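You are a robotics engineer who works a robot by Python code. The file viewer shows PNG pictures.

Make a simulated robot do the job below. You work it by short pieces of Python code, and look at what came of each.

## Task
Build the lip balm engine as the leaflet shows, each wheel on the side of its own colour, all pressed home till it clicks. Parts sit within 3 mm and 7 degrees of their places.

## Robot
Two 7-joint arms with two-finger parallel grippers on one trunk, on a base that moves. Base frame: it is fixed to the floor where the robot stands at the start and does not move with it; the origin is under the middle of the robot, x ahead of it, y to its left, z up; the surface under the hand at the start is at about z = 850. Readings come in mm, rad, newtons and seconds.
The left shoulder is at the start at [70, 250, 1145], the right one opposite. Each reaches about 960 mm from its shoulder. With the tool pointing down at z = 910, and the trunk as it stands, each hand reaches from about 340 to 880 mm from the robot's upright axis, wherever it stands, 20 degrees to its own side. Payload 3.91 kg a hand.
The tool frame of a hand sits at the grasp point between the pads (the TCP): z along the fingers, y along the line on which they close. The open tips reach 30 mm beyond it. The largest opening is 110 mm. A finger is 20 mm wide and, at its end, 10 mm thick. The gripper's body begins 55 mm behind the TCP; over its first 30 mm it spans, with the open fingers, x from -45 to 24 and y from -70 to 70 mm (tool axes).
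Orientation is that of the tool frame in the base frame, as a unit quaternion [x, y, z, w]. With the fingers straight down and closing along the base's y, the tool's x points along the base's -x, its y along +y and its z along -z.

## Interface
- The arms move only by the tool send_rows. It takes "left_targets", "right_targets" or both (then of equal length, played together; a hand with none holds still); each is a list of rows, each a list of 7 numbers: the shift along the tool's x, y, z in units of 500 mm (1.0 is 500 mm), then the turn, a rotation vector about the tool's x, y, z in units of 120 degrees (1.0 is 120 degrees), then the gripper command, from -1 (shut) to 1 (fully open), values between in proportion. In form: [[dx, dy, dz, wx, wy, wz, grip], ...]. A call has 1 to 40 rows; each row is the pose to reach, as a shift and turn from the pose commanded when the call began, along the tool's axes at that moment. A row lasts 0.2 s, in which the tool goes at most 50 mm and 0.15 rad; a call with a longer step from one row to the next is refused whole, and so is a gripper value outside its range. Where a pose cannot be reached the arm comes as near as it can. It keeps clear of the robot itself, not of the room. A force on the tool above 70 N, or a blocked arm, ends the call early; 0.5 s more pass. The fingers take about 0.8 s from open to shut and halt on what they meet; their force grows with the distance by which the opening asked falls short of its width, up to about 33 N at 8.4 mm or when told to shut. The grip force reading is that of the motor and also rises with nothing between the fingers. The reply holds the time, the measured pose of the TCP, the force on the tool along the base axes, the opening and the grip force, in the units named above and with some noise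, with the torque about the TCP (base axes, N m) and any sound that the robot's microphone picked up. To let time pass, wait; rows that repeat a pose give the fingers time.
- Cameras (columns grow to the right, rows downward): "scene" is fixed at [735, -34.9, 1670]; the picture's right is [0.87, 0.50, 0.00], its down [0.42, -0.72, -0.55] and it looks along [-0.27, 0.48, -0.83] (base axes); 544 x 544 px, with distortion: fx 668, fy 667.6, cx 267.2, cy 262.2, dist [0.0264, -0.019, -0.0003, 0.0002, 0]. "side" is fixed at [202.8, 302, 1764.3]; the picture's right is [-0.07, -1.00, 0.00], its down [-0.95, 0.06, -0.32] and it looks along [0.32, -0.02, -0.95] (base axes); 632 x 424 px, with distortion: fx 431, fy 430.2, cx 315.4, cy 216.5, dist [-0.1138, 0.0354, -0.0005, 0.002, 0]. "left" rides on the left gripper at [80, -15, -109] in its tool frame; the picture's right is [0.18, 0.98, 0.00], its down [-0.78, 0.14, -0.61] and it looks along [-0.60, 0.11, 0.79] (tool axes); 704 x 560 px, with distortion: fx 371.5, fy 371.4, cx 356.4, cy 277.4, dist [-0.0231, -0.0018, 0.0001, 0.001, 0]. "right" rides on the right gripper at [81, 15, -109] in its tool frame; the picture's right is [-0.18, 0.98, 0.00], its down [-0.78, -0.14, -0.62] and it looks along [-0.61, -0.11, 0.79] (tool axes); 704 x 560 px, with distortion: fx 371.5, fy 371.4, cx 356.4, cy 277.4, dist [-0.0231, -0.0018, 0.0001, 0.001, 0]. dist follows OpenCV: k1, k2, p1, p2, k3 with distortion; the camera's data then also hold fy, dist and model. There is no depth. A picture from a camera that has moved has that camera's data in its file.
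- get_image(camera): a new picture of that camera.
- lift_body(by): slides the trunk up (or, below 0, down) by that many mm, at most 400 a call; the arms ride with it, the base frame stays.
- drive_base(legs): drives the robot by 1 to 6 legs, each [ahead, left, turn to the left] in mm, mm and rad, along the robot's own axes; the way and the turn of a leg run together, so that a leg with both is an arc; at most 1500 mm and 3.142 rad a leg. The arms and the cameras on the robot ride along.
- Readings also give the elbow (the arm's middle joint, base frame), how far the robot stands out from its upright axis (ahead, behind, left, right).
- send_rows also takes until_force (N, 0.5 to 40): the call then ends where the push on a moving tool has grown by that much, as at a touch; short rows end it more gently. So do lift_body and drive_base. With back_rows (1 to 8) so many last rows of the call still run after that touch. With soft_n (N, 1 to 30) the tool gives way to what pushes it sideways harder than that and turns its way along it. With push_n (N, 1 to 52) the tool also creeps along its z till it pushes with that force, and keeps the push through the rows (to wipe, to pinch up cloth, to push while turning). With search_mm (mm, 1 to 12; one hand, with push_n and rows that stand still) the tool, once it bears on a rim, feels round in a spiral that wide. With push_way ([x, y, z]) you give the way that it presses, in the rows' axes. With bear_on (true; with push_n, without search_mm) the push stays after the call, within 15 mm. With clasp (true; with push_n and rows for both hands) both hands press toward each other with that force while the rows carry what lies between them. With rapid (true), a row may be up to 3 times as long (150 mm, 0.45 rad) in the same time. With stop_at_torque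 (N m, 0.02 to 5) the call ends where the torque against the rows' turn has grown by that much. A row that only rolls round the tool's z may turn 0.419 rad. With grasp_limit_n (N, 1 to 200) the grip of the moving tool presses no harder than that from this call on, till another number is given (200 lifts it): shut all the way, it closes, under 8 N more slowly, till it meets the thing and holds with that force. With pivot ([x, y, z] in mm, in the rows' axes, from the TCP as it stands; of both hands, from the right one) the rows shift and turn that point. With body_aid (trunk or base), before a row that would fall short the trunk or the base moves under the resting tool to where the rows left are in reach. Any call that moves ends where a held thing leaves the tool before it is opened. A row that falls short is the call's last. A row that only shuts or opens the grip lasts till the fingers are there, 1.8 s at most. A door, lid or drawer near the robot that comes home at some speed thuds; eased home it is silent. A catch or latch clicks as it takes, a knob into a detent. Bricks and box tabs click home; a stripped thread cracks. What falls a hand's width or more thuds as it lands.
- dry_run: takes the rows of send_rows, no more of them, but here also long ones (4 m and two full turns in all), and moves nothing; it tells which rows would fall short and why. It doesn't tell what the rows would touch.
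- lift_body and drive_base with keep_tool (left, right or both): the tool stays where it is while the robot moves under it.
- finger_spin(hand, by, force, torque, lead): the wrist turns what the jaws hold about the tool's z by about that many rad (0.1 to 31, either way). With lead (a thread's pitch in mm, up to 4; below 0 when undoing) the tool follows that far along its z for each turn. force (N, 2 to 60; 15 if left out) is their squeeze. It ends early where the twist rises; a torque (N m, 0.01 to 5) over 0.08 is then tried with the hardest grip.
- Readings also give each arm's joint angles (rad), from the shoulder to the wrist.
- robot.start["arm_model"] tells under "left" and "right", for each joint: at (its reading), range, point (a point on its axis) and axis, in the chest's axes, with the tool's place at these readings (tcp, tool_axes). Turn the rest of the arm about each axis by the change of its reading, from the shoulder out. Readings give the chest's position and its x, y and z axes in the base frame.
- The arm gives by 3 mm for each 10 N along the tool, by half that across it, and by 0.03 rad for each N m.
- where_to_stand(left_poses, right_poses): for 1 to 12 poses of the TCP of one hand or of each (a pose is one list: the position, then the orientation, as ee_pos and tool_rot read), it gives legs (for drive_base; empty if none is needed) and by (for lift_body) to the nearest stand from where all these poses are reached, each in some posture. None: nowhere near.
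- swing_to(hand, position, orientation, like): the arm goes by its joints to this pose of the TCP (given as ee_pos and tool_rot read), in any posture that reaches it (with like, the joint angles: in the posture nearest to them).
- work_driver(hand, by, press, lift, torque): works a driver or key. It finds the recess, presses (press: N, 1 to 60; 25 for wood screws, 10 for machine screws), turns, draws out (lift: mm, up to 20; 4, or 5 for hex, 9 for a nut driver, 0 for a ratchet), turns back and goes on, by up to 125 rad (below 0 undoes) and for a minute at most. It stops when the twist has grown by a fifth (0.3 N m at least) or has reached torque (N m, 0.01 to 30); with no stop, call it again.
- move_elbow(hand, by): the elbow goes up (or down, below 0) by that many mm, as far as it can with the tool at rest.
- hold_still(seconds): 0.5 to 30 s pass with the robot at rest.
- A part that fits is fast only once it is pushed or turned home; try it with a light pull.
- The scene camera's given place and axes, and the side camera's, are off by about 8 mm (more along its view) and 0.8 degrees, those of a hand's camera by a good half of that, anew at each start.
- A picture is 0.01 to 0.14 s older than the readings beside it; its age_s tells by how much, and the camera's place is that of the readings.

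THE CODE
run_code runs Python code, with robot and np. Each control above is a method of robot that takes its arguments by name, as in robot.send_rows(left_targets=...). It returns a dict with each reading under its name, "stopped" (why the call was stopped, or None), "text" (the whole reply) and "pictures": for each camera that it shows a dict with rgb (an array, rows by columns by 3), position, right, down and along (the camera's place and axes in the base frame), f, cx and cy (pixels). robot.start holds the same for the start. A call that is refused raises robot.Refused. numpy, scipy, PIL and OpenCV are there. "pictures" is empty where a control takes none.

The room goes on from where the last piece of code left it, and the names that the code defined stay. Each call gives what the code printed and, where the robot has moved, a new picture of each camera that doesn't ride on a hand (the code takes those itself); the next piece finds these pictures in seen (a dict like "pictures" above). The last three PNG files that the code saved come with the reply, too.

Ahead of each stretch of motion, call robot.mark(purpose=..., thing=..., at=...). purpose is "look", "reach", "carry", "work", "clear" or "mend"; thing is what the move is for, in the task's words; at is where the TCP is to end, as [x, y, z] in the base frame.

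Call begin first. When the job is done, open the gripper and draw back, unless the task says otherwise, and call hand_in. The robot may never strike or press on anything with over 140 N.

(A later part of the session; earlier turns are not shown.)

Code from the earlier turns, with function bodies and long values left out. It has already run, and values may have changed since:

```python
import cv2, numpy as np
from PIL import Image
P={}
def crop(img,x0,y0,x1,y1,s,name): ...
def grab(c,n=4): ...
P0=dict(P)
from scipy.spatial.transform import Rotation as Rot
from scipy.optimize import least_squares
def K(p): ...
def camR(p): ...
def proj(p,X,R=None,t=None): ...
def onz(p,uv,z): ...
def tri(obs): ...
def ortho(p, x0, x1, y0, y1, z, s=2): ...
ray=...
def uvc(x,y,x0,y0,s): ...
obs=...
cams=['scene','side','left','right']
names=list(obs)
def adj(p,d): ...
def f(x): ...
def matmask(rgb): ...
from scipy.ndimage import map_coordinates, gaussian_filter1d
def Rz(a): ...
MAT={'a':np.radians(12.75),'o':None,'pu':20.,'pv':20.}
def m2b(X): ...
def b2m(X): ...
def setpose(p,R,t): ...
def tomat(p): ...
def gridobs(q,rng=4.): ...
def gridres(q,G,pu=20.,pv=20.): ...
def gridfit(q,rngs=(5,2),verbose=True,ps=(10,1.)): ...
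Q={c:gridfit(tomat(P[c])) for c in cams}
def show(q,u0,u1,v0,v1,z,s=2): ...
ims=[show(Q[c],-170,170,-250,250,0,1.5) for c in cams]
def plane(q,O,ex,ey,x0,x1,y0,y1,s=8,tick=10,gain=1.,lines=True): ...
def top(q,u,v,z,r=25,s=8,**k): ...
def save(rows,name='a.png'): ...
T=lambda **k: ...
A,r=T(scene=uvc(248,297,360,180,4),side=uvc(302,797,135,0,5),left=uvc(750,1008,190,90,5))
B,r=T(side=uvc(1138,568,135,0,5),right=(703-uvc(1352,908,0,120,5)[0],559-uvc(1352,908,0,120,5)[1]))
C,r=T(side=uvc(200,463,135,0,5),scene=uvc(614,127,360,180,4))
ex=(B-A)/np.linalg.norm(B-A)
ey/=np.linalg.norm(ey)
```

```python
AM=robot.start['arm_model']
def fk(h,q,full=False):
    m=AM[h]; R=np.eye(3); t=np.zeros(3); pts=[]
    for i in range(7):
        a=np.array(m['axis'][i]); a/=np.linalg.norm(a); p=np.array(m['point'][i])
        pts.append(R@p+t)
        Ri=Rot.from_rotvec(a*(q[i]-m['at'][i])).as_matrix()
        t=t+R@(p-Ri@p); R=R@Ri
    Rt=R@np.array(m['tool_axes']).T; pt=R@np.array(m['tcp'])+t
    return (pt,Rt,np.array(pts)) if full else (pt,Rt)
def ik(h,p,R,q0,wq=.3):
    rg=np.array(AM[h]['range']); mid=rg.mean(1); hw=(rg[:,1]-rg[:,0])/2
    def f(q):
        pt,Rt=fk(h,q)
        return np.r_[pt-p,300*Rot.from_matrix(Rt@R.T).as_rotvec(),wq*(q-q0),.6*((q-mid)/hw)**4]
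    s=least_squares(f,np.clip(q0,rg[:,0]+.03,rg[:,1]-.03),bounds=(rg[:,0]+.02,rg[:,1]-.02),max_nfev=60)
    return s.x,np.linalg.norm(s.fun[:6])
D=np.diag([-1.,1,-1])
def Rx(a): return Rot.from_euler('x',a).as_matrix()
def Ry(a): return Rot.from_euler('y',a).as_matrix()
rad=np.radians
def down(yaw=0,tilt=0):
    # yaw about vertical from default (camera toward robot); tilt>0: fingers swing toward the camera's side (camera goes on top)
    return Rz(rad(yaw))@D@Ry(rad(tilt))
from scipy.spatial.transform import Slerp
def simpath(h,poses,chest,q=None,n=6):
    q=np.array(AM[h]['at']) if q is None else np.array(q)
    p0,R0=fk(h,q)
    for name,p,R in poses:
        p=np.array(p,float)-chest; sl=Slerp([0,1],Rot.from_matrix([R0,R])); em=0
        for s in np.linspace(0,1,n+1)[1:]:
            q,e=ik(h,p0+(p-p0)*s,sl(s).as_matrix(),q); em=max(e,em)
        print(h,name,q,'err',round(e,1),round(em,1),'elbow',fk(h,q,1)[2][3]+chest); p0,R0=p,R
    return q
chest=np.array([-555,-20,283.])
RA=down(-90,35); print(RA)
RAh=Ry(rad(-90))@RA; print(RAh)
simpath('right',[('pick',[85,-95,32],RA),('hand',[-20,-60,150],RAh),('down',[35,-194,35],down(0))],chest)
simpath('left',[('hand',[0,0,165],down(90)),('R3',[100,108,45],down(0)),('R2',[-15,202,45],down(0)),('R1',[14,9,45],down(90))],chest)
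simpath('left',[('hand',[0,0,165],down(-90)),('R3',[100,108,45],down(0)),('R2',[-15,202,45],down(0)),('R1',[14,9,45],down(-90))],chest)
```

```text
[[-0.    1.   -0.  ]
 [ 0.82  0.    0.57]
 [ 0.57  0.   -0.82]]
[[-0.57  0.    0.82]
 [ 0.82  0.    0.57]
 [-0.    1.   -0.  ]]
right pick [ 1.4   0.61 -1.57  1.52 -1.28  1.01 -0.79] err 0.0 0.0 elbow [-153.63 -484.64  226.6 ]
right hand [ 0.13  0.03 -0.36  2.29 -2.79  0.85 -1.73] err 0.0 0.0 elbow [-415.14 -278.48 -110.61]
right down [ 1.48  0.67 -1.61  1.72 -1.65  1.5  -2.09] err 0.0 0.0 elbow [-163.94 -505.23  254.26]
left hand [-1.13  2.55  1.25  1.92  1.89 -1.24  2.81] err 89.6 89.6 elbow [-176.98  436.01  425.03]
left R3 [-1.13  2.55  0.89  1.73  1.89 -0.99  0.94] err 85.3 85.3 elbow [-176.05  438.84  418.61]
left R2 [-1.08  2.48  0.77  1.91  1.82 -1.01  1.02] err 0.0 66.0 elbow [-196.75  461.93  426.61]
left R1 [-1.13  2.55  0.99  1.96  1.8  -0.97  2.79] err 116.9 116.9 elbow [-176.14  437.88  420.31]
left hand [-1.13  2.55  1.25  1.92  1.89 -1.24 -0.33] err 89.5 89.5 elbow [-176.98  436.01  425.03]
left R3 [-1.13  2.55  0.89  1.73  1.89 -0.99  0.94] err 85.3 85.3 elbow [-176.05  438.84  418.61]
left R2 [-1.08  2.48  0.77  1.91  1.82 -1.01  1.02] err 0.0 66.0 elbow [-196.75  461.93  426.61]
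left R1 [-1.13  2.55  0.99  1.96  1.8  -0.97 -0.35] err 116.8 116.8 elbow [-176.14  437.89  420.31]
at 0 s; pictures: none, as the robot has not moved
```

```python
S={'r':robot.start}
def tool(h,r=None):
    r=r or S['r']; return np.array(r[h+'_ee_pos'],float),Rot.from_quat(r[h+'_tool_rot']).as_matrix()
CAL0=[(h,*tool(h),Q[h]) for h in ('left','right')]
Q0=dict(Q)
tg=m2b([-560,-10,0]); x,y,hd=robot.start['robot x, y, heading']; th=MAT['a']-hd
V=np.array([[np.sin(th),-(1-np.cos(th))],[1-np.cos(th),np.sin(th)]])/th
al=np.linalg.solve(V,Rz(-hd)[:2,:2]@(tg[:2]-[x,y])); print(al,th)
robot.mark(purpose='reach',thing='chassis of the lip balm engine',at=m2b([-63,71,352]).tolist())
r=robot.drive_base(legs=[[float(al[0]),float(al[1]),float(th)]]); S['r']=r
print(r['text'])
for h in ('left','right'):
    P[h]=grab(h,2); Image.fromarray(P[h]['rgb']).save(h+'.png')
```

```text
[-14.93 224.07] 0.22052947962927702
t: 1.6
left_ee_pos: [241.1, 841.2, 1147.0]
left_tool_rot: [-0.112, 0.994, -0.003, -0.001]
left_ft_force: [0.0, 0.2, -0.9]
left_wrist_torque: [-0.03, -0.02, -0.01]
left_width: 109.8
left_grasp_force: 0.1
left_joint angles: [0.063, 1.689, 0.382, 1.885, 1.834, -1.951, 0.384]
left_elbow: [-100.1, 868.9, 1199.7]
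right_ee_pos: [421.7, 412.0, 1215.3]
right_tool_rot: [-0.112, 0.994, -0.003, 0.0]
right_ft_force: [-0.9, 1.0, -0.6]
right_wrist_torque: [-0.07, -0.07, -0.04]
right_width: 109.9
right_grasp_force: 0.0
right_joint angles: [1.852, 0.079, -1.213, 1.492, -1.302, 1.957, -1.625]
right_elbow: [459.9, 62.9, 1262.8]
trunk travel left (down, up): [-580.0, 360.0]
robot x, y, heading: [-41.7, 218.5, 0.227]
stands out: [543.0, 290.0, 726.0, 327.0]
chest position: [-38.6, 228.0, 1144.0]
chest axes: [[0.975, 0.2223, -0.0024], [-0.2223, 0.975, -0.0072], [0.0008, 0.0075, 1.0]]
at 2 s; pictures: scene, side, left.png, right.png
```

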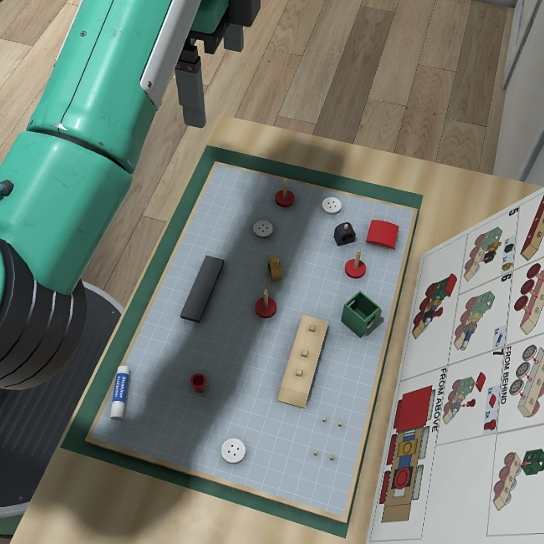

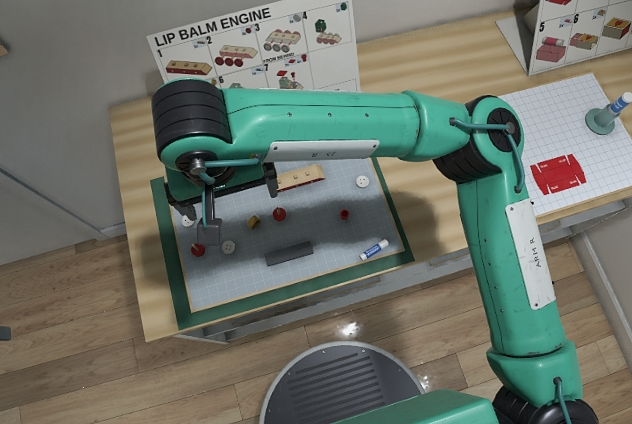

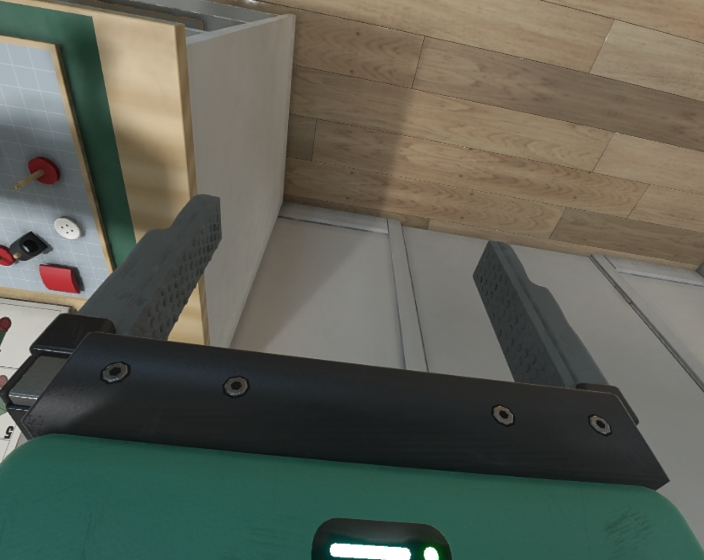

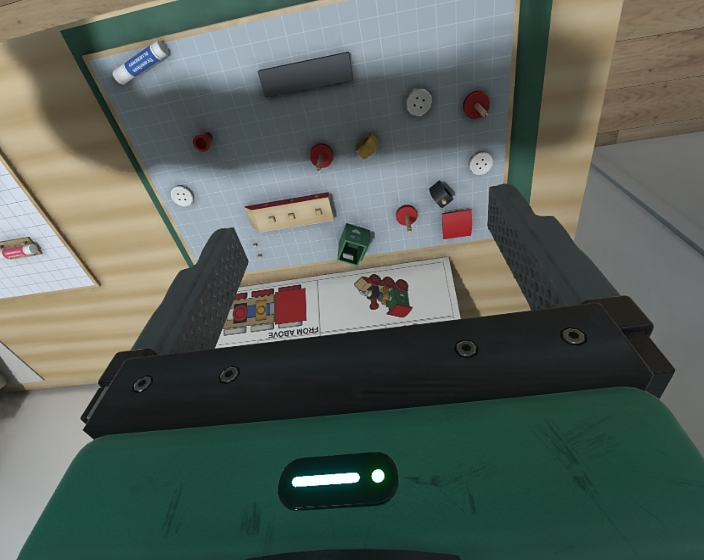

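```python
MNT0={}
for h in ('left','right'):
    for rr,pp in ((robot.start,P0[h]),(S['r'],P[h])):
        p,R=tool(h,rr); print(h,(pp['position']-p)@R,Rot.from_matrix(R.T@camR(pp)).as_rotvec().round(4).tolist())
    MNT0[h]=((pp['position']-p)@R,R.T@camR(pp))
import inspect
def gridobs(q,rng=4.):
    g=np.log(q['rgb'].astype(np.float32).mean(2)+5)*160; H,W=g.shape
    a=cv2.GaussianBlur(q['rgb'],(0,0),1.2).astype(np.float32)+1
    mm=((a[...,2]/a[...,0]>1.0)&(a[...,2]/a[...,0]<1.4)&(a[...,1]/a[...,0]<1.22)&(a[...,1]/a[...,0]>1.0)&(a[...,2]/a[...,1]>0.96)&(a[...,1]>62)).astype(np.float32)
    out=[]; off=np.arange(-rng-2,rng+2.01,.2); al=np.linspace(-3,3,13)
    for fam in (0,1):
        for k in (range(-6,10) if fam==0 else range(-11,12)):
            for c in (np.arange(-215,226,10) if fam==0 else np.arange(-125,176,10)):
                A,O=np.meshgrid(al+c,off+20*k)
                X=np.stack([O,A,0*A],-1) if fam==0 else np.stack([A,O,0*A],-1)
                uv=proj(q,X)
                if uv.min()<2 or uv[...,0].max()>W-3 or uv[...,1].max()>H-3: continue
                co=[uv[...,1],uv[...,0]]
                if map_coordinates(mm,co,order=0).mean()<.99: continue
                pr=map_coordinates(g,co,order=1).mean(1)
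                pxmm=np.linalg.norm(uv[-1,6]-uv[0,6])/(off[-1]-off[0])
                pr=pr-np.polyval(np.polyfit(off,pr,1),off)
                if pr.max()-pr.min()>50: continue
                sg=max(.3,.6/pxmm)/.2
                r=gaussian_filter1d(pr,sg,mode='nearest')-gaussian_filter1d(pr,sg*3,mode='nearest')
                i=np.argmax(r[10:-10])+10
                if r[i]<2 or i<=10 or i>=len(r)-11: continue
                d=off[i]+.2*.5*(r[i-1]-r[i+1])/(r[i-1]-2*r[i]+r[i+1])
                Xp=[20*k+d,c,0] if fam==0 else [c,20*k+d,0]
                out.append([*proj(q,Xp),fam,k,pxmm])
    return np.array(out)
MNT=dict(MNT0); MAT['s']=1.; MAT['R']=Rz(MAT['a']); MAT0=dict(MAT)
def m2b(X): return MAT['s']*np.asarray(X,float)@MAT['R'].T+MAT['o']
def b2m(X): return (np.asarray(X,float)-MAT['o'])@MAT['R']/MAT['s']
def toolm(h,r=None):
    p,R=tool(h,r); return b2m(p),MAT['R'].T@R
CAL=[(h,p,R,q['position'],camR(q)) for h,p,R,q in CAL0]
def calib(verbose=True):
    def unpack(x):
        M={'o':MAT0['o']+x[:3],'R':Rot.from_rotvec(x[3:6]).as_matrix()@MAT0['R'],'s':1+x[6]}
        N={h:(MNT0[h][0]+x[7+6*i:10+6*i],Rot.from_rotvec(x[10+6*i:13+6*i]).as_matrix()@MNT0[h][1]) for i,h in enumerate(('left','right'))}
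        return M,N
    def res(x):
        M,N=unpack(x); o=[]
        for h,p,R,cp,cR in CAL:
            Rt=M['R']@cR@N[h][1].T; pt=M['s']*M['R']@cp+M['o']-Rt@N[h][0]
            o.append(np.r_[(pt-p)@M['R'],np.degrees(Rot.from_matrix(Rt@R.T).as_rotvec())@M['R']])
        return np.array(o)
    def f(x):
        return np.r_[(res(x)/[.4,.4,.4,.12,.12,.12]).ravel(),x[3:5]/.0005,x[6]/.004,x[7:10]/3,x[10:13]/.005,x[13:16]/3,x[16:19]/.005]
    s=least_squares(f,np.zeros(19),x_scale='jac',loss='soft_l1'); M,N=unpack(s.x); MAT.update(M); MNT.update(N)
    if verbose:
        print('mat',M['o'],np.degrees(s.x[3:6]),'scale',round(M['s'],4),'L',N['left'][0],np.degrees(s.x[10:13]),'R',N['right'][0],np.degrees(s.x[16:19]))
        for c,r_ in list(zip(CAL,res(s.x)))[-verbose if verbose>1 else -4:]: print(' ',c[0],r_)
def look(h,n=2,add=True,rngs=(5,2),pic=None,verbose=True):
    p=pic or grab(h,n); tp,tR=toolm(h)
    q=setpose(p,tR@MNT[h][1],tp+tR@MNT[h][0]); q['tool']=(tp,tR)
    try:
        g=gridfit(q,rngs,verbose,ps=(2,.5))
        if len(g['G'])>40:
            q=g
            if add and len(g['G'])>80: CAL.append((h,*tool(h),q['position'],camR(q)))
    except Exception as e: print('no grid',e)
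    Rt=camR(q)@MNT[h][1].T; q['vtool']=(q['position']-Rt@MNT[h][0],Rt)
    return q
def fixed(c,n=3):
    q=dict(Q0[c]); q['rgb']=grab(c,n)['rgb']; return q
calib()
R1=look('right',pic=P['right'],rngs=(7,3,2)); calib()
print(toolm('right'),toolm('left'),b2m(S['r']['chest position']))
```

```text
left [  78.49  -15.46 -111.04] [-0.5517, -0.4598, 1.3344]
left [  80.01  -13.31 -110.61] [-0.5515, -0.46, 1.3382]
right [  79.4   14.  -111.6] [-0.48, -0.5775, 1.6764]
right [  79.75   11.58 -110.32] [-0.4819, -0.5765, 1.6772]
mat [501.38 353.47 857.38] [ 0.01  0.   -0.06] scale 1.001 L [  78.07  -14.92 -105.66] [ 0.17  0.35 -0.04] R [  81.67   13.19 -115.31] [ 0.32 -0.22 -0.05]
  left [ 0.02 -0.03 -0.05 -0.01  0.04  0.01]
  right [-0.02  0.03  0.05 -0.05 -0.02  0.01]
grid n 936 med 0.09 shift [ 0.81 -1.04 -1.22] [ 0.04 -0.06  0.03]
mat [501.2  353.37 856.55] [0.02 0.   0.03] scale 1.0035 L [  78.92  -14.91 -105.85] [ 0.16  0.35 -0.12] R [  81.64   12.14 -115.02] [ 0.29 -0.25 -0.15]
  left [ 0.01 -0.03 -0.05 -0.01  0.04  0.02]
  right [-0.08  0.08  0.6  -0.06  0.01 -0.  ]
  right [ 0.07 -0.05 -0.42  0.02 -0.03  0.02]
(array([-64.32,  74.61, 357.49]), array([[-1.  , -0.  , -0.  ],
       [-0.  ,  1.  , -0.01],
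       [ 0.  , -0.01, -1.  ]])) (array([-145.2 ,  531.52,  289.3 ]), array([[-1.  , -0.  , -0.  ],
       [-0.  ,  1.  , -0.01],
       [ 0.  , -0.01, -1.  ]])) [-552.23   -2.73  286.47]
at 2 s; pictures: none, as the robot has not moved
```

```python
for h in ('left','right'):
    p,R=tool(h,robot.start); MNT0[h]=((P0[h]['position']-p)@R,R.T@camR(P0[h]))
def pictool(h,p):
    R=camR(p)@MNT0[h][1].T; return p['position']-R@MNT0[h][0],R
CUR={h:pictool(h,P[h]) for h in ('left','right')}
def cur(h): return b2m(CUR[h][0]),MAT['R'].T@CUR[h][1]
CAL[2]=('right',*CUR['right'],CAL[2][3],CAL[2][4])
def look(h,n=2,add=True,rngs=(5,2),pic=None,verbose=True):
    p=pic or grab(h,n); CUR[h]=pictool(h,p); tp,tR=cur(h)
    q=setpose(p,tR@MNT[h][1],tp+tR@MNT[h][0]); q['tool']=(tp,tR)
    try:
        g=gridfit(q,rngs,verbose,ps=(2,.5))
        if len(g['G'])>40:
            q=g
            if add and len(g['G'])>80: CAL.append((h,*CUR[h],q['position'],camR(q)))
    except Exception as e: print('no grid',e)
    Rt=camR(q)@MNT[h][1].T; q['vtool']=(q['position']-Rt@MNT[h][0],Rt)
    return q
calib()
GR={'left':110.,'right':110.}
def g2c(w): return float(np.clip(w/55.-1,-1,1))
def path(h,wps,n=None,v=42,w=.125,start=None):
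    p0,R0=start or cur(h)
    ps=[p0];Rs=[R0];gs=[GR[h]]
    for wp in wps:
        ps.append(np.array(wp[0],float)); Rs.append(wp[1] if len(wp)>1 and wp[1] is not None else Rs[-1]); gs.append(wp[2] if len(wp)>2 else gs[-1])
    ps=np.array(ps); RR=Rot.from_matrix(Rs)
    d=[max(np.linalg.norm(ps[i+1]-ps[i])/v,(RR[i+1]*RR[i].inv()).magnitude()/w,.02) for i in range(len(wps))]
    T=np.r_[0,np.cumsum(d)]; tot=T[-1]
    if n is None: return int(min(40,np.ceil(tot+min(2,tot*1.5+.2))))
    ra=min(2.,n/2); k=np.arange(1,n+1.)
    s=np.where(k<ra,k*k/2/ra,np.where(k>n-ra,n-ra-(n-k)**2/2/ra,k-ra/2))/(n-ra)*tot; s=np.clip(s,0,tot)
    sl=Slerp(T,RR); rows=[]
    for t in s:
        b=min(.45,t,tot-t); tt=np.linspace(t-b,t+b,9)
        p=np.array([np.interp(tt,T,ps[:,j]).mean() for j in range(3)]); R=sl(t).as_matrix()
        rows.append([*map(float,(p-p0)@R0*MAT['s']/500),*map(float,Rot.from_matrix(R0.T@R).as_rotvec()/rad(120)),g2c(np.interp(t,T,gs))])
    return rows
def report(r,hands):
    S['r']=r
    for h in ('left','right'): CUR[h]=tool(h,r)
    for h in hands:
        p,R=cur(h); print(h,'p',p,'F',np.array(r[h+'_ft_force'])@MAT['R'],'T',np.array(r[h+'_wrist_torque'])@MAT['R'],'w',r[h+'_width'],'g',r[h+'_grasp_force'],'q',np.array(r[h+'_joint angles']))
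    known=('t:','left_ee','left_tool','left_ft_force:','left_wrist_torque:','left_width','left_grasp','left_joint','left_elbow','right_ee','right_tool','right_ft_force:','right_wrist_torque:','right_width','right_grasp','right_joint','right_elbow','trunk travel','robot x','stands out','chest')
    ex=[l for l in r['text'].split('\n') if not l.startswith(known)]
    print('  t',r['t'],'stopped:',r['stopped'],ex)
def move(left=None,right=None,dry=False,hold=0,v=42,w=.125,n=None,start=None,**kw):
    W={h:x for h,x in (('left',left),('right',right)) if x}
    n=n or max(path(h,x,None,v,w,start) for h,x in W.items())
    a={}
    for h,x in W.items():
        rows=path(h,x,n,v,w,start); a[h+'_targets']=rows+[rows[-1]]*min(hold,40-n)
    if dry:
        r=robot.dry_run(**a); print(n,r['text']); return r
    r=robot.send_rows(**a,**kw)
    for h in W: GR[h]=(a[h+'_targets'][-1][6]+1)*55
    report(r,W); return r
def grip(h,wd,n=1,**kw):
    r=robot.send_rows(**{h+'_targets':[[0,0,0,0,0,0,g2c(wd)]]*n},**kw); GR[h]=wd; report(r,[h]); return r
def mark(purpose,thing,at): robot.mark(purpose=purpose,thing=thing,at=[float(x) for x in m2b(at)])
def frame(p,R): T=np.eye(4);T[:3,:3]=R;T[:3,3]=p;return T
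def pr(T): return T[:3,3].copy(),T[:3,:3].copy()
inv=np.linalg.inv
def ap(T,X): return np.asarray(X,float)@T[:3,:3].T+T[:3,3]
# chassis frame: X to the nose from the rear end, Y to the white side, Z up from its underside
CH0=frame([84.3,7.1,0],Rz(rad(-89.4)))
RA_c=down(0,40)   # tool axes in chassis frame
A_c=frame(np.array([80,0,8.3])-30*RA_c[:,2],RA_c)
B_c=frame([37,14.5,7.5],np.array([[1,0,0],[0,0,1],[0,-1,0.]]).T)
pA,RA=pr(CH0@A_c); print(pA,RA)
CHH=frame([50,20,150],Ry(rad(-90))@Rz(rad(-90)))
print(CHH@A_c,CHH@B_c)
move(right=[(pA-70*RA[:,2],RA,62)],dry=True)
pB,RB=pr(CHH@B_c)
move(left=[(pB+[0,0,70],RB,40)],dry=True)
chest=b2m(S['r']['chest position'])
simpath('right',[('pick',pA,RA),('hand',*pr(CHH@A_c))],chest)
simpath('left',[('hand',pB,RB)],chest,q=[1.48,.67,1.61,1.72,1.65,-1.5,1.1])
```

```text
mat [502.2  353.53 859.26] [ 0.   -0.    0.14] scale 0.9986 L [  77.43  -15.85 -106.58] [ 0.13  0.37 -0.03] R [  79.75   13.74 -116.15] [ 0.25 -0.27 -0.24]
  left [ 0.02 -0.01 -0.04 -0.01  0.04  0.01]
  right [-0.07 -0.03 -0.05 -0.01 -0.02 -0.  ]
  right [ 0.06  0.05  0.1  -0.03 -0.01  0.04]
[ 85.34 -92.18  31.28] [[-0.01  1.   -0.01]
 [ 0.77  0.01  0.64]
 [ 0.64  0.   -0.77]]
[[ -0.64   0.     0.77  18.72]
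 [  0.77   0.     0.64 -79.28]
 [ -0.     1.    -0.   150.  ]
 [  0.     0.     0.     1.  ]] [[  0.   -1.   -0.   42.5]
 [ -1.    0.   -0.  -17. ]
 [  0.    0.   -1.  164.5]
 [  0.    0.    0.    1. ]]
16 every row is in reach
16 left hand would fall short: row 11, 12, 13, 14, 15, 16 (row 11: the arm would meet the other arm; short by 31.0 mm and 0.087 rad; the last pose is in reach with the trunk moved by 50.0 mm; with body_aid the robot looks for a place from which the rows are in reach)
right pick [ 1.36  0.65 -1.54  1.51 -1.2   0.98 -0.91] err 0.0 0.0 elbow [-166.79 -481.45  217.45]
right hand [ 0.28  0.31 -0.37  2.19 -2.55  0.71 -1.63] err 0.0 0.0 elbow [-365.56 -370.25  -77.53]
left hand [ 1.55 -0.38  2.55  0.05  2.84 -1.93  1.78] err 364.1 364.1 elbow [-114.43  107.37  263.05]
at 2 s; pictures: scene, side
```

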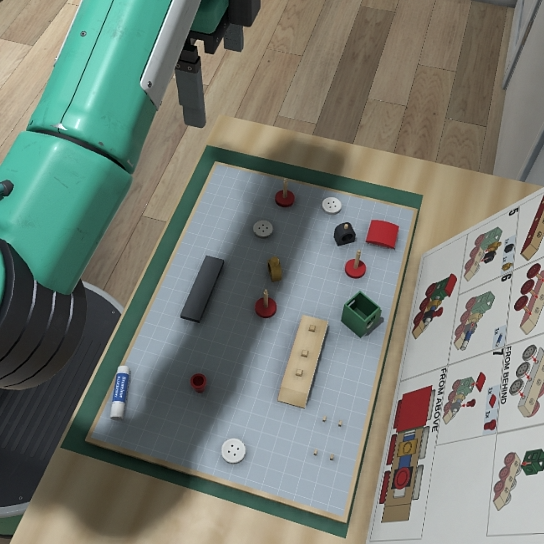

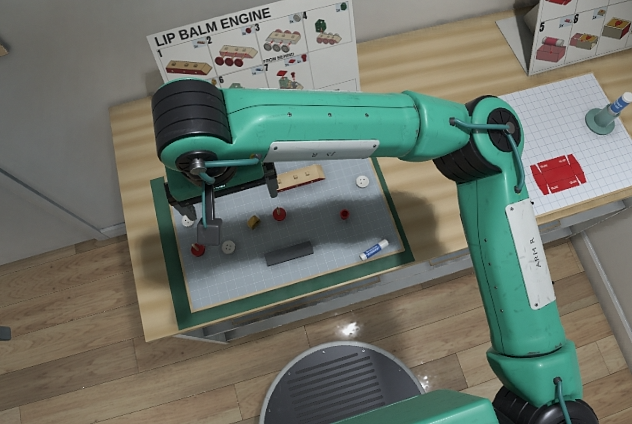

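```python
L=[([0,210,200],down(50),60)]; Rr=[(pA-60*RA[:,2],RA,62)]
r=move(left=L,right=Rr,dry=True)
if 'every row' in r['text']:
    mark('reach','chassis',Rr[0][0])
    move(left=L,right=Rr)
    ql=look('left'); qr=look('right'); calib()
    print(cur('left'),cur('right'),Rr[0][0])
    save([[ql['rgb'],qr['rgb']]])
```

```text
16 every row is in reach
left p [  1.48 206.23 202.82] F [-0.74 -0.55  0.6 ] T [0.02 0.02 0.02] w 60.7 g 0.0 q [-0.82  2.49  0.86  1.84  2.09 -1.26  1.77]
right p [  84.45 -131.94   79.45] F [ 0.95 -1.24  0.3 ] T [-0.01  0.02 -0.04] w 63.0 g 0.1 q [ 1.38  0.73 -1.44  1.57 -1.19  1.09 -0.89]
  t 6.0 stopped: None ["left joints allow a turn about the tool's z of: [4.887, -1.222]", "right joints allow a turn about the tool's z of: [4.538, -2.094]"]
grid n 256 med 0.043 shift [ 0.04 -4.06  1.56] [-0.03  0.04  0.01]
grid n 464 med 0.062 shift [4.99 0.69 2.81] [-0.09  0.09  0.08]
mat [498.73 354.96 858.7 ] [ 0.   -0.    0.18] scale 0.9984 L [  80.87  -14.66 -106.8 ] [ 0.12  0.4  -0.08] R [  83.01   15.51 -115.57] [ 0.29 -0.29 -0.28]
  right [-0.18 -0.29 -0.21  0.04 -0.   -0.  ]
  right [ 0.18  0.39 -0.03  0.02  0.01  0.04]
  left [ 0.03 -0.01  0.54 -0.01  0.01  0.  ]
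  right [ 0.01 -0.09  0.34 -0.06  0.08  0.07]
(array([  3.08, 204.07, 201.46]), array([[-0.64, -0.77,  0.  ],
       [-0.77,  0.64,  0.  ],
       [-0.  ,  0.  , -1.  ]])) (array([  85.66, -132.48,   79.65]), array([[-0.  ,  1.  , -0.01],
       [ 0.77,  0.01,  0.64],
       [ 0.64, -0.  , -0.77]])) [  85.74 -130.74   77.24]
at 6 s; pictures: scene, side, a.png
```

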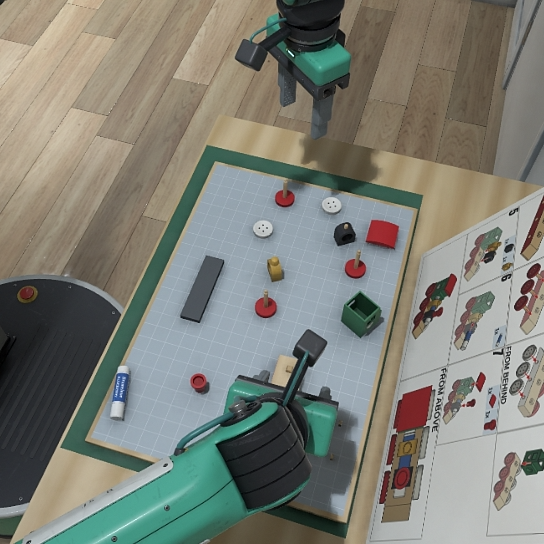

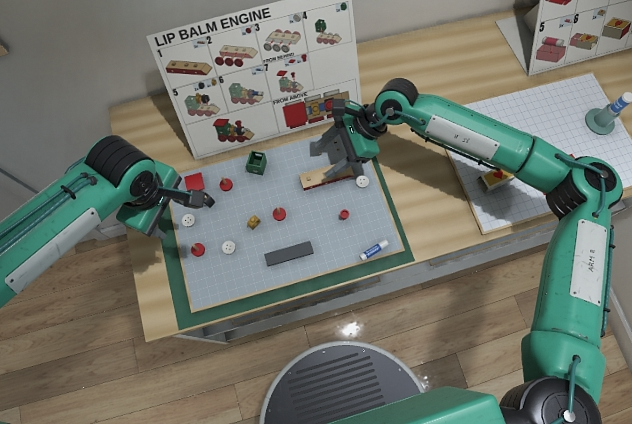

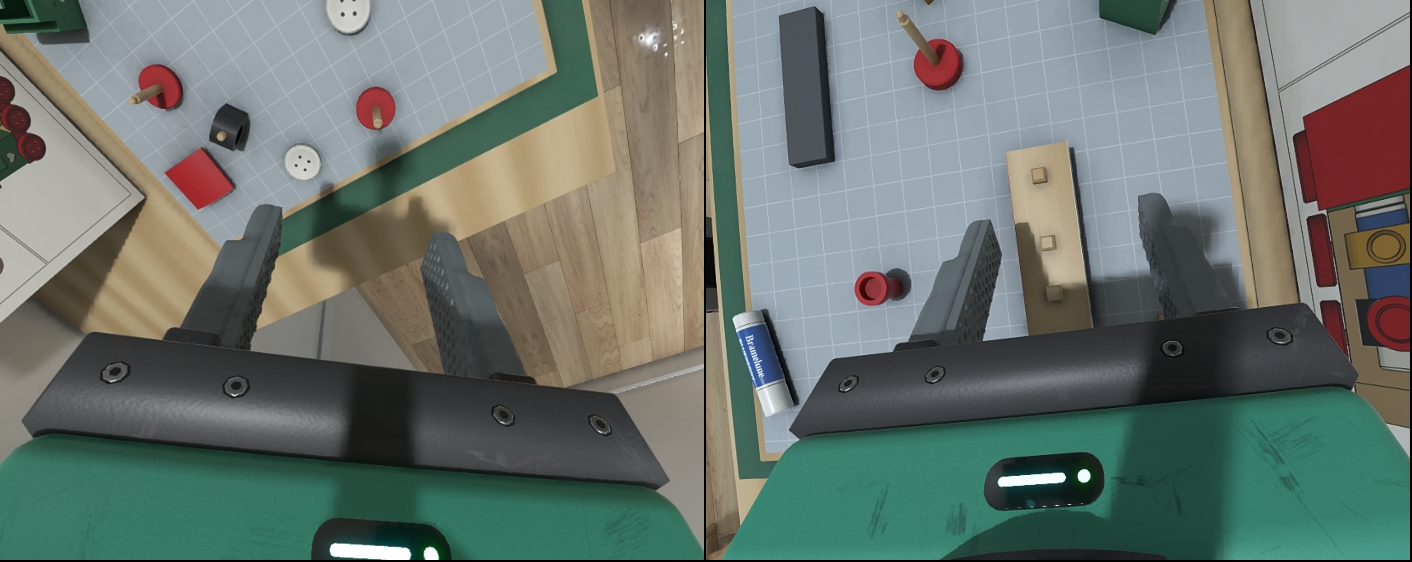

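```python
def overlay(q,polys,box=None,s=4,gain=1.,pad=15,col=(0,255,255)):
    uvs=[]
    for pl in polys:
        pl=np.asarray(pl,float)
        if len(pl)<12: pl=np.vstack([np.linspace(pl[i],pl[i+1],6) for i in range(len(pl)-1)])
        uvs.append(proj(q,pl))
    H,W=q['rgb'].shape[:2]
    if box is None:
        a=np.vstack(uvs); box=(int(max(0,a[:,0].min()-pad)),int(max(0,a[:,1].min()-pad)),int(min(W,a[:,0].max()+pad)),int(min(H,a[:,1].max()+pad)))
    x0,y0,x1,y1=box
    if s>50: s=s/max(x1-x0,y1-y0)
    im=cv2.resize(q['rgb'][y0:y1,x0:x1],None,fx=s,fy=s,interpolation=cv2.INTER_CUBIC)
    if gain!=1: im=(255*(im/255.)**(1/gain)).astype(np.uint8)
    ov=im.copy()
    for uv in uvs:
        cv2.polylines(ov,[np.round(((uv-[x0,y0]+.5)*s-.5)*16).astype(np.int32)],False,col,1,cv2.LINE_AA,4)
    return cv2.addWeighted(im,.3,ov,.7,0)
def boxl(x0,x1,y0,y1,z0,z1):
    r=lambda z:[[x0,y0,z],[x1,y0,z],[x1,y1,z],[x0,y1,z],[x0,y0,z]]
    return [r(z0),r(z1)]+[[[x,y,z0],[x,y,z1]] for x in (x0,x1) for y in (y0,y1)]
def circ(c,r,ax=2,n=48,a0=0,a1=360):
    a=rad(np.linspace(a0,a1,n+1)); o=np.zeros((n+1,3)); o[:,(ax+1)%3]=r*np.cos(a); o[:,(ax+2)%3]=r*np.sin(a); return o+c
def tf(T,polys): return [ap(T,p) for p in polys]
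def fingers(w): return [[[10,s*w/2,-20],[10,s*w/2,30],[-10,s*w/2,30],[-10,s*w/2,-20]] for s in (-1,1)]+[[[10,s*w/2,30],[10,s*(w/2+10),30],[10,s*(w/2+10),10]] for s in (-1,1)]
def chassis(H=15,Hs=19.5):
    o=[[[0,y,0],[122,y,0],[122,y,2],[108,y,H],[0,y,H],[0,y,0]] for y in (-18,18)]
    o+=[[[x,-18,z],[x,18,z]] for x,z in ((0,0),(122,0),(108,H),(0,H))]
    for x in (18,56,84): o+=boxl(x-4,x+4,-4,4,H,Hs)[:2]
    return o
save([[overlay(qr,tf(frame(*qr['vtool']),fingers(63))+tf(CH0,chassis()),box=(230,130,520,350),s=5,gain=1.3)]],'a.png')
save([[overlay(ql,tf(frame(*ql['vtool']),fingers(60.7)),box=(200,190,500,330),s=4.5,gain=1.3)]],'b.png')
def redwheel(u,v): return [circ([u,v,0],15),circ([u,v,8],15),circ([u,v,8],2.5),circ([u,v,48],2)]
save([[overlay(qr,redwheel(13.9,8.7),s=700,gain=1.3),overlay(ql,redwheel(117.5,107.9),s=700,gain=1.3)]],'c.png')
```

```text
at 6 s; pictures: a.png, b.png, c.png
```

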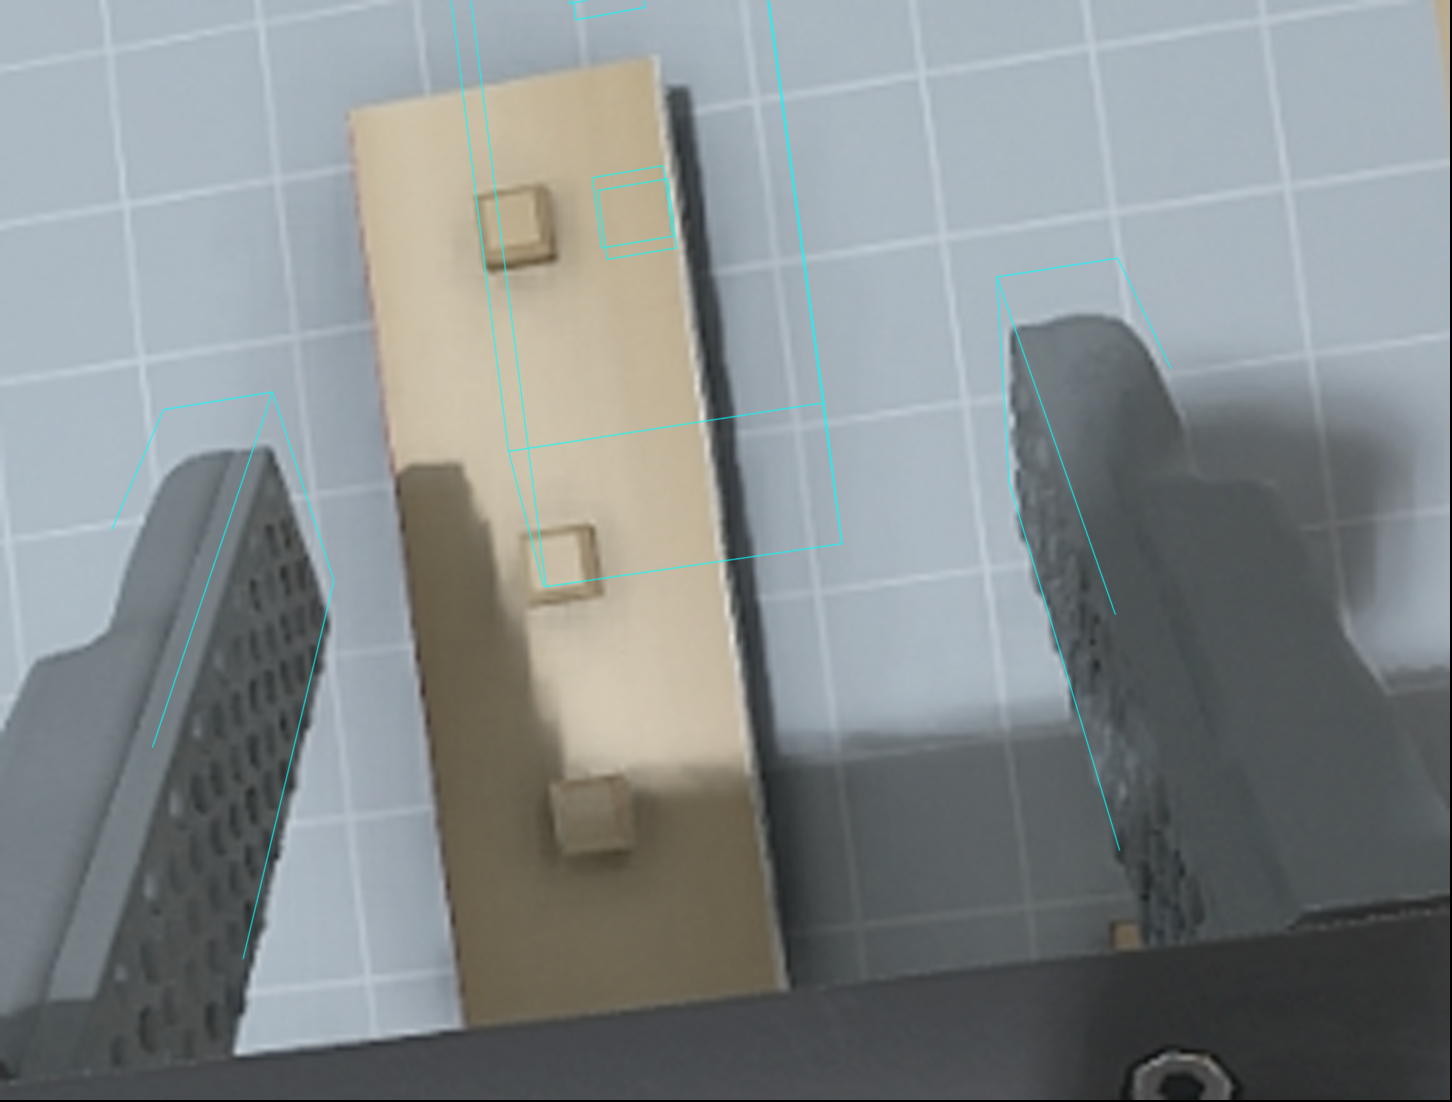

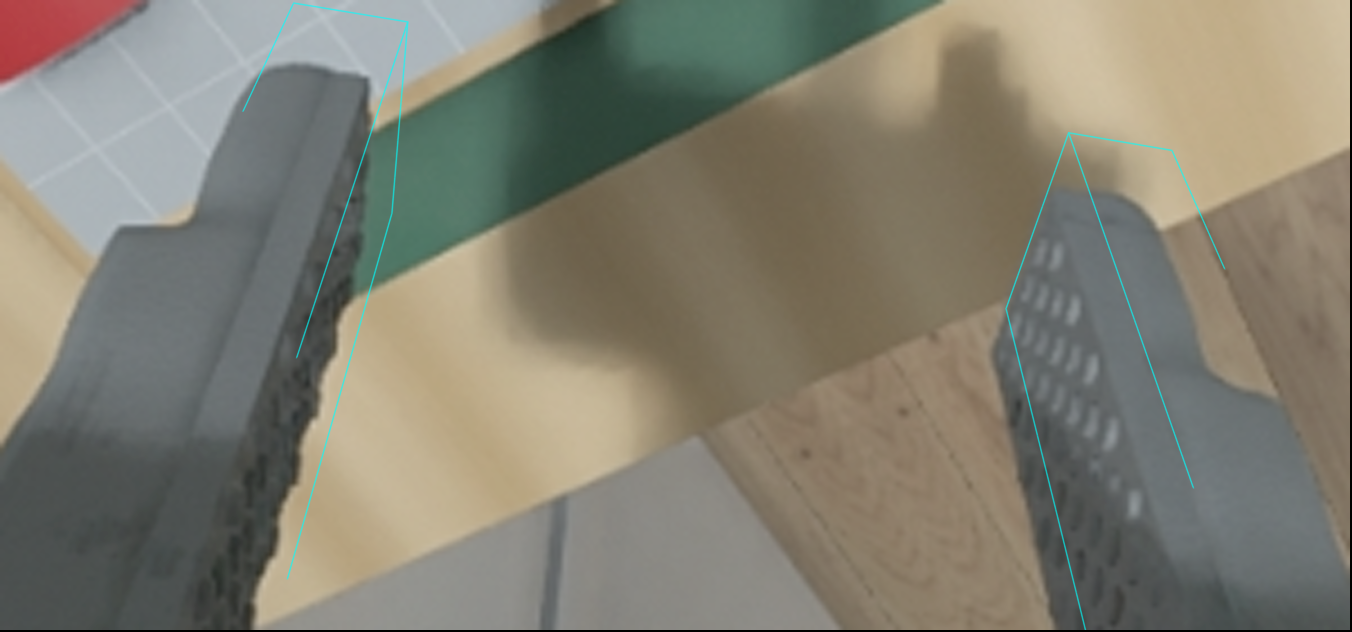

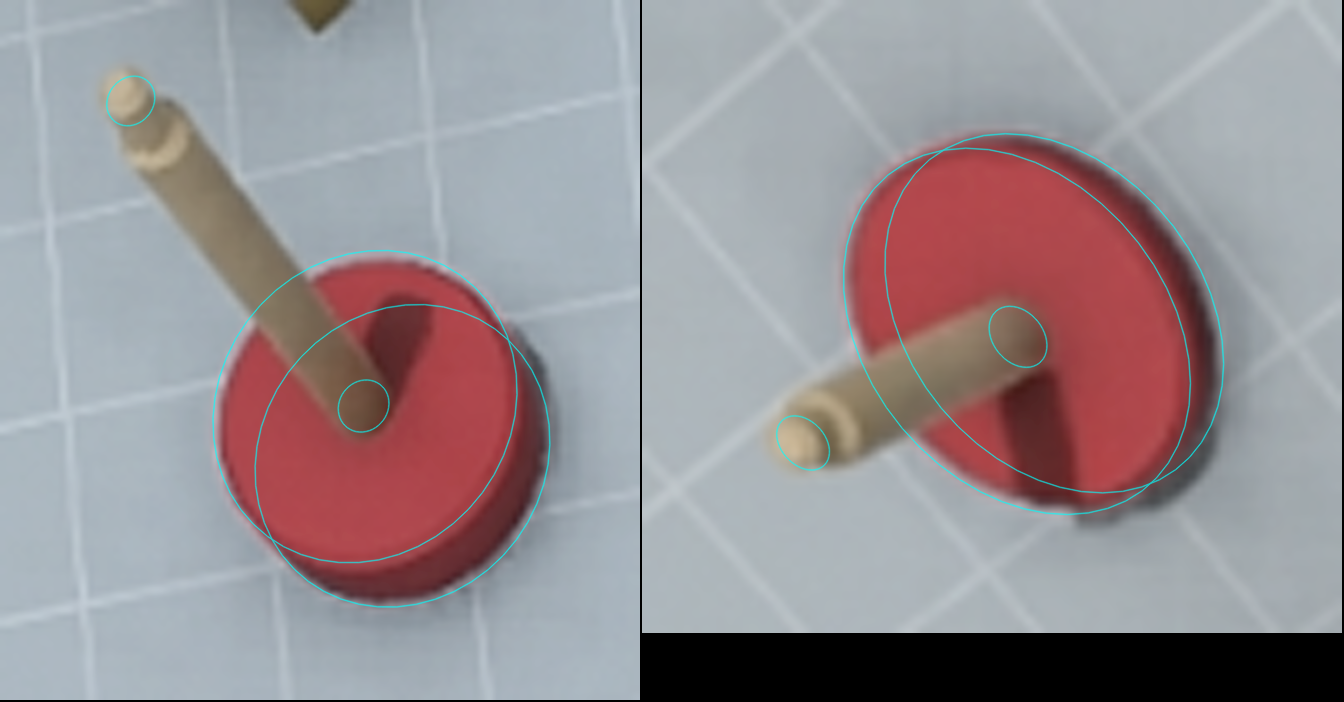

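```python
def intool(h,q): return setpose(q,MNT[h][1],MNT[h][0])
def ony(q,uv,y):
    d=ray(q,uv)[0]; return q['position']+d*(y-q['position'][1])/d[1]
def pairfit(q,a,b,w):
    s=least_squares(lambda X:np.r_[proj(q,X+[0,-w/2,0])-a,proj(q,X+[0,w/2,0])-b],[0,0,30.]); return s.x,s.fun
print('R near',pairfit(intool('right',qr),uvc(271,446,230,130,5),uvc(1011,327,230,130,5),62.5))
print('R far',pairfit(intool('right',qr),uvc(330,620,230,130,5),uvc(1016,512,230,130,5),62.5))
print('L near',pairfit(intool('left',ql),uvc(370,76,200,190,4.5),uvc(1052,187,200,190,4.5),60.4))
print('L far',pairfit(intool('left',ql),uvc(366,250,200,190,4.5),uvc(993,353,200,190,4.5),60.4))
sc=fixed('scene')
def cr(img,x0,y0,x1,y1,s,g=1.): return (255*(cv2.resize(img[y0:y1,x0:x1],None,fx=s,fy=s,interpolation=cv2.INTER_CUBIC)/255.)**(1/g)).astype(np.uint8)
save([[cr(P0['left']['rgb'],180,180,240,260,6,1.4),cr(P0['left']['rgb'],460,220,520,300,6,1.4),cr(P0['right']['rgb'],200,210,260,290,6,1.4),cr(P0['right']['rgb'],470,170,530,250,6,1.4)]],'a.png')
save([[plane(qr,[0,0,15],[0,-1,0],[1,0,0],40,190,40,100,9)],[plane(sc,[0,0,15],[0,-1,0],[1,0,0],40,190,40,100,9)]],'b.png')
d=np.abs(sc['rgb'].astype(int)-Q0['scene']['rgb']).astype(np.uint8)
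save([[sc['rgb'],d]],'c.png')
```

```text
R near (array([11.74,  2.07, 23.6 ]), array([-0.07, -0.46,  0.07,  0.44]))
R far (array([-7.  ,  1.82, 24.86]), array([-0.14, -0.97,  0.13,  0.93]))
L near (array([11.65, -0.83, 22.29]), array([ 0.02, -0.12, -0.02,  0.12]))
L far (array([-7.57, -0.32, 23.89]), array([-0.11,  0.75,  0.12, -0.78]))
at 6 s; pictures: a.png, b.png, c.png
```

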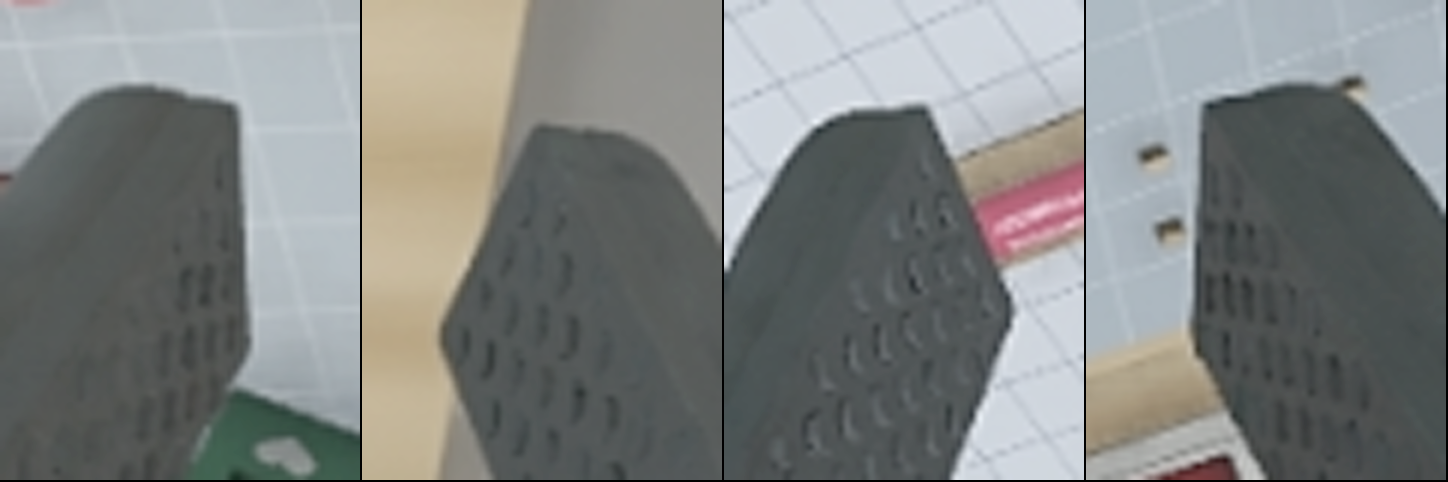

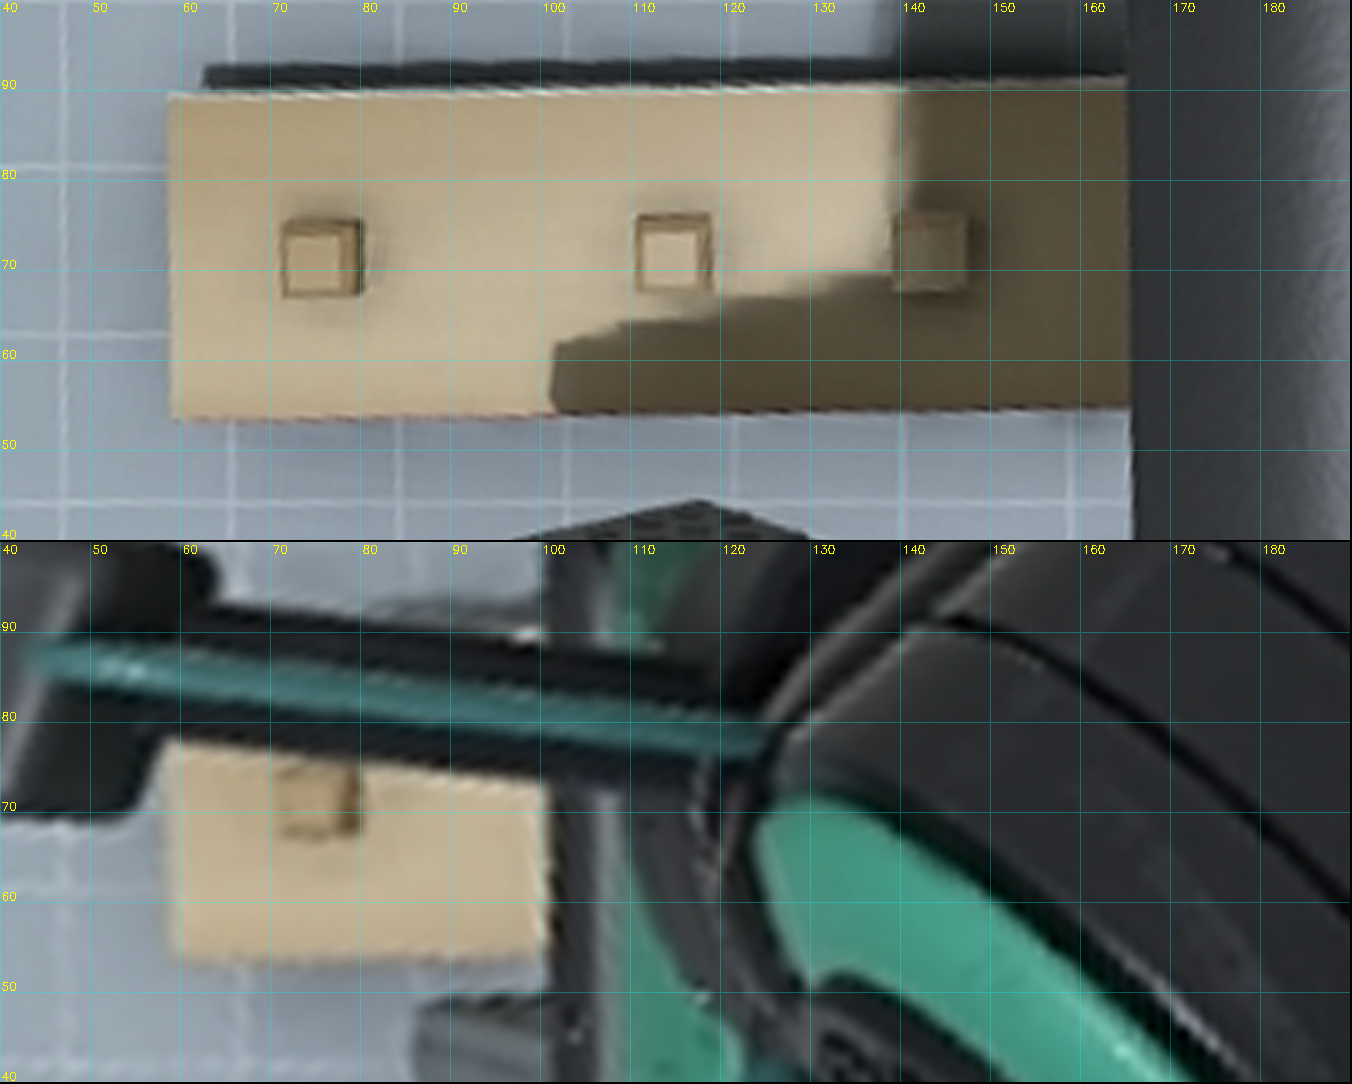

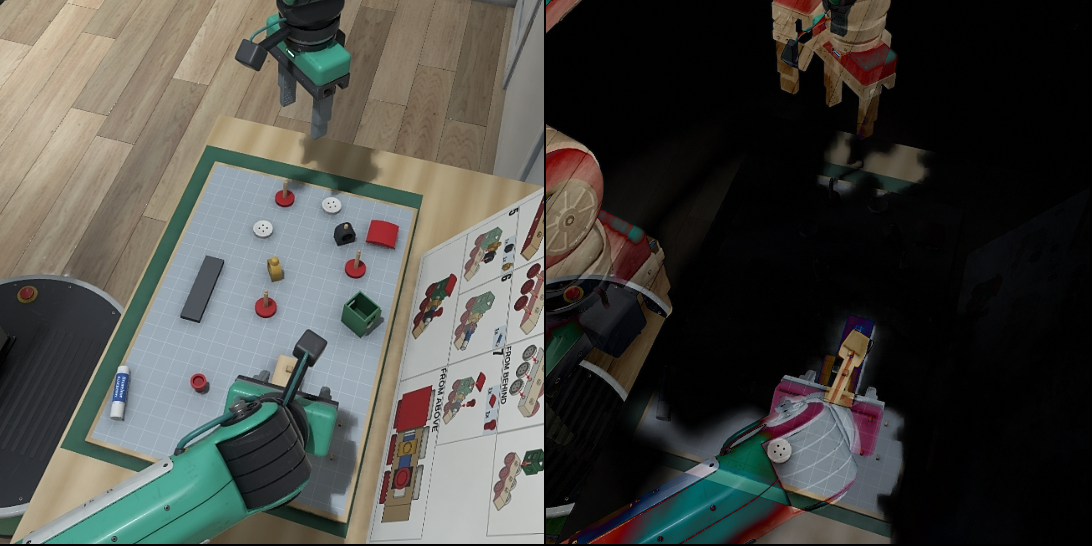

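```python
a=pairfit(intool('left',ql),uvc(238,103,180,180,6),uvc(539-362,124,460,220,6),109.8)
b=pairfit(intool('left',ql),uvc(250,355,180,180,6),uvc(439-362,337,460,220,6),109.8)
c=pairfit(intool('right',qr),uvc(924-724,103,200,210,6),uvc(1204-1086,102,470,170,6),109.9)
d=pairfit(intool('right',qr),uvc(1015-724,316,200,210,6),uvc(1193-1086,347,470,170,6),109.9)
print(a,b,c,d,sep='\n')
print(MNT['left'][0]-(a[0]+b[0])/2+[0,0,30],MNT['right'][0]-(c[0]+d[0])/2+[0,0,30])
save([[overlay(sc,tf(frame(*ql['vtool']),fingers(60.7)),s=700,gain=1.3),overlay(fixed('side'),tf(frame(*qr['vtool']),fingers(62.5)),s=700,gain=1.3)]],'a.png')
```

```text
(array([10.23, -0.48, 24.84]), array([ 0.06, -0.39, -0.07,  0.42]))
(array([-8.89, -0.38, 24.92]), array([ 0.09, -0.62, -0.1 ,  0.67]))
(array([10.64,  1.83, 25.64]), array([-0.05, -0.29,  0.04,  0.27]))
(array([-8.7 ,  1.83, 25.46]), array([-0.05, -0.36,  0.05,  0.34]))
[  80.2   -14.23 -101.68] [  82.05   13.68 -111.12]
at 6 s; pictures: a.png
```

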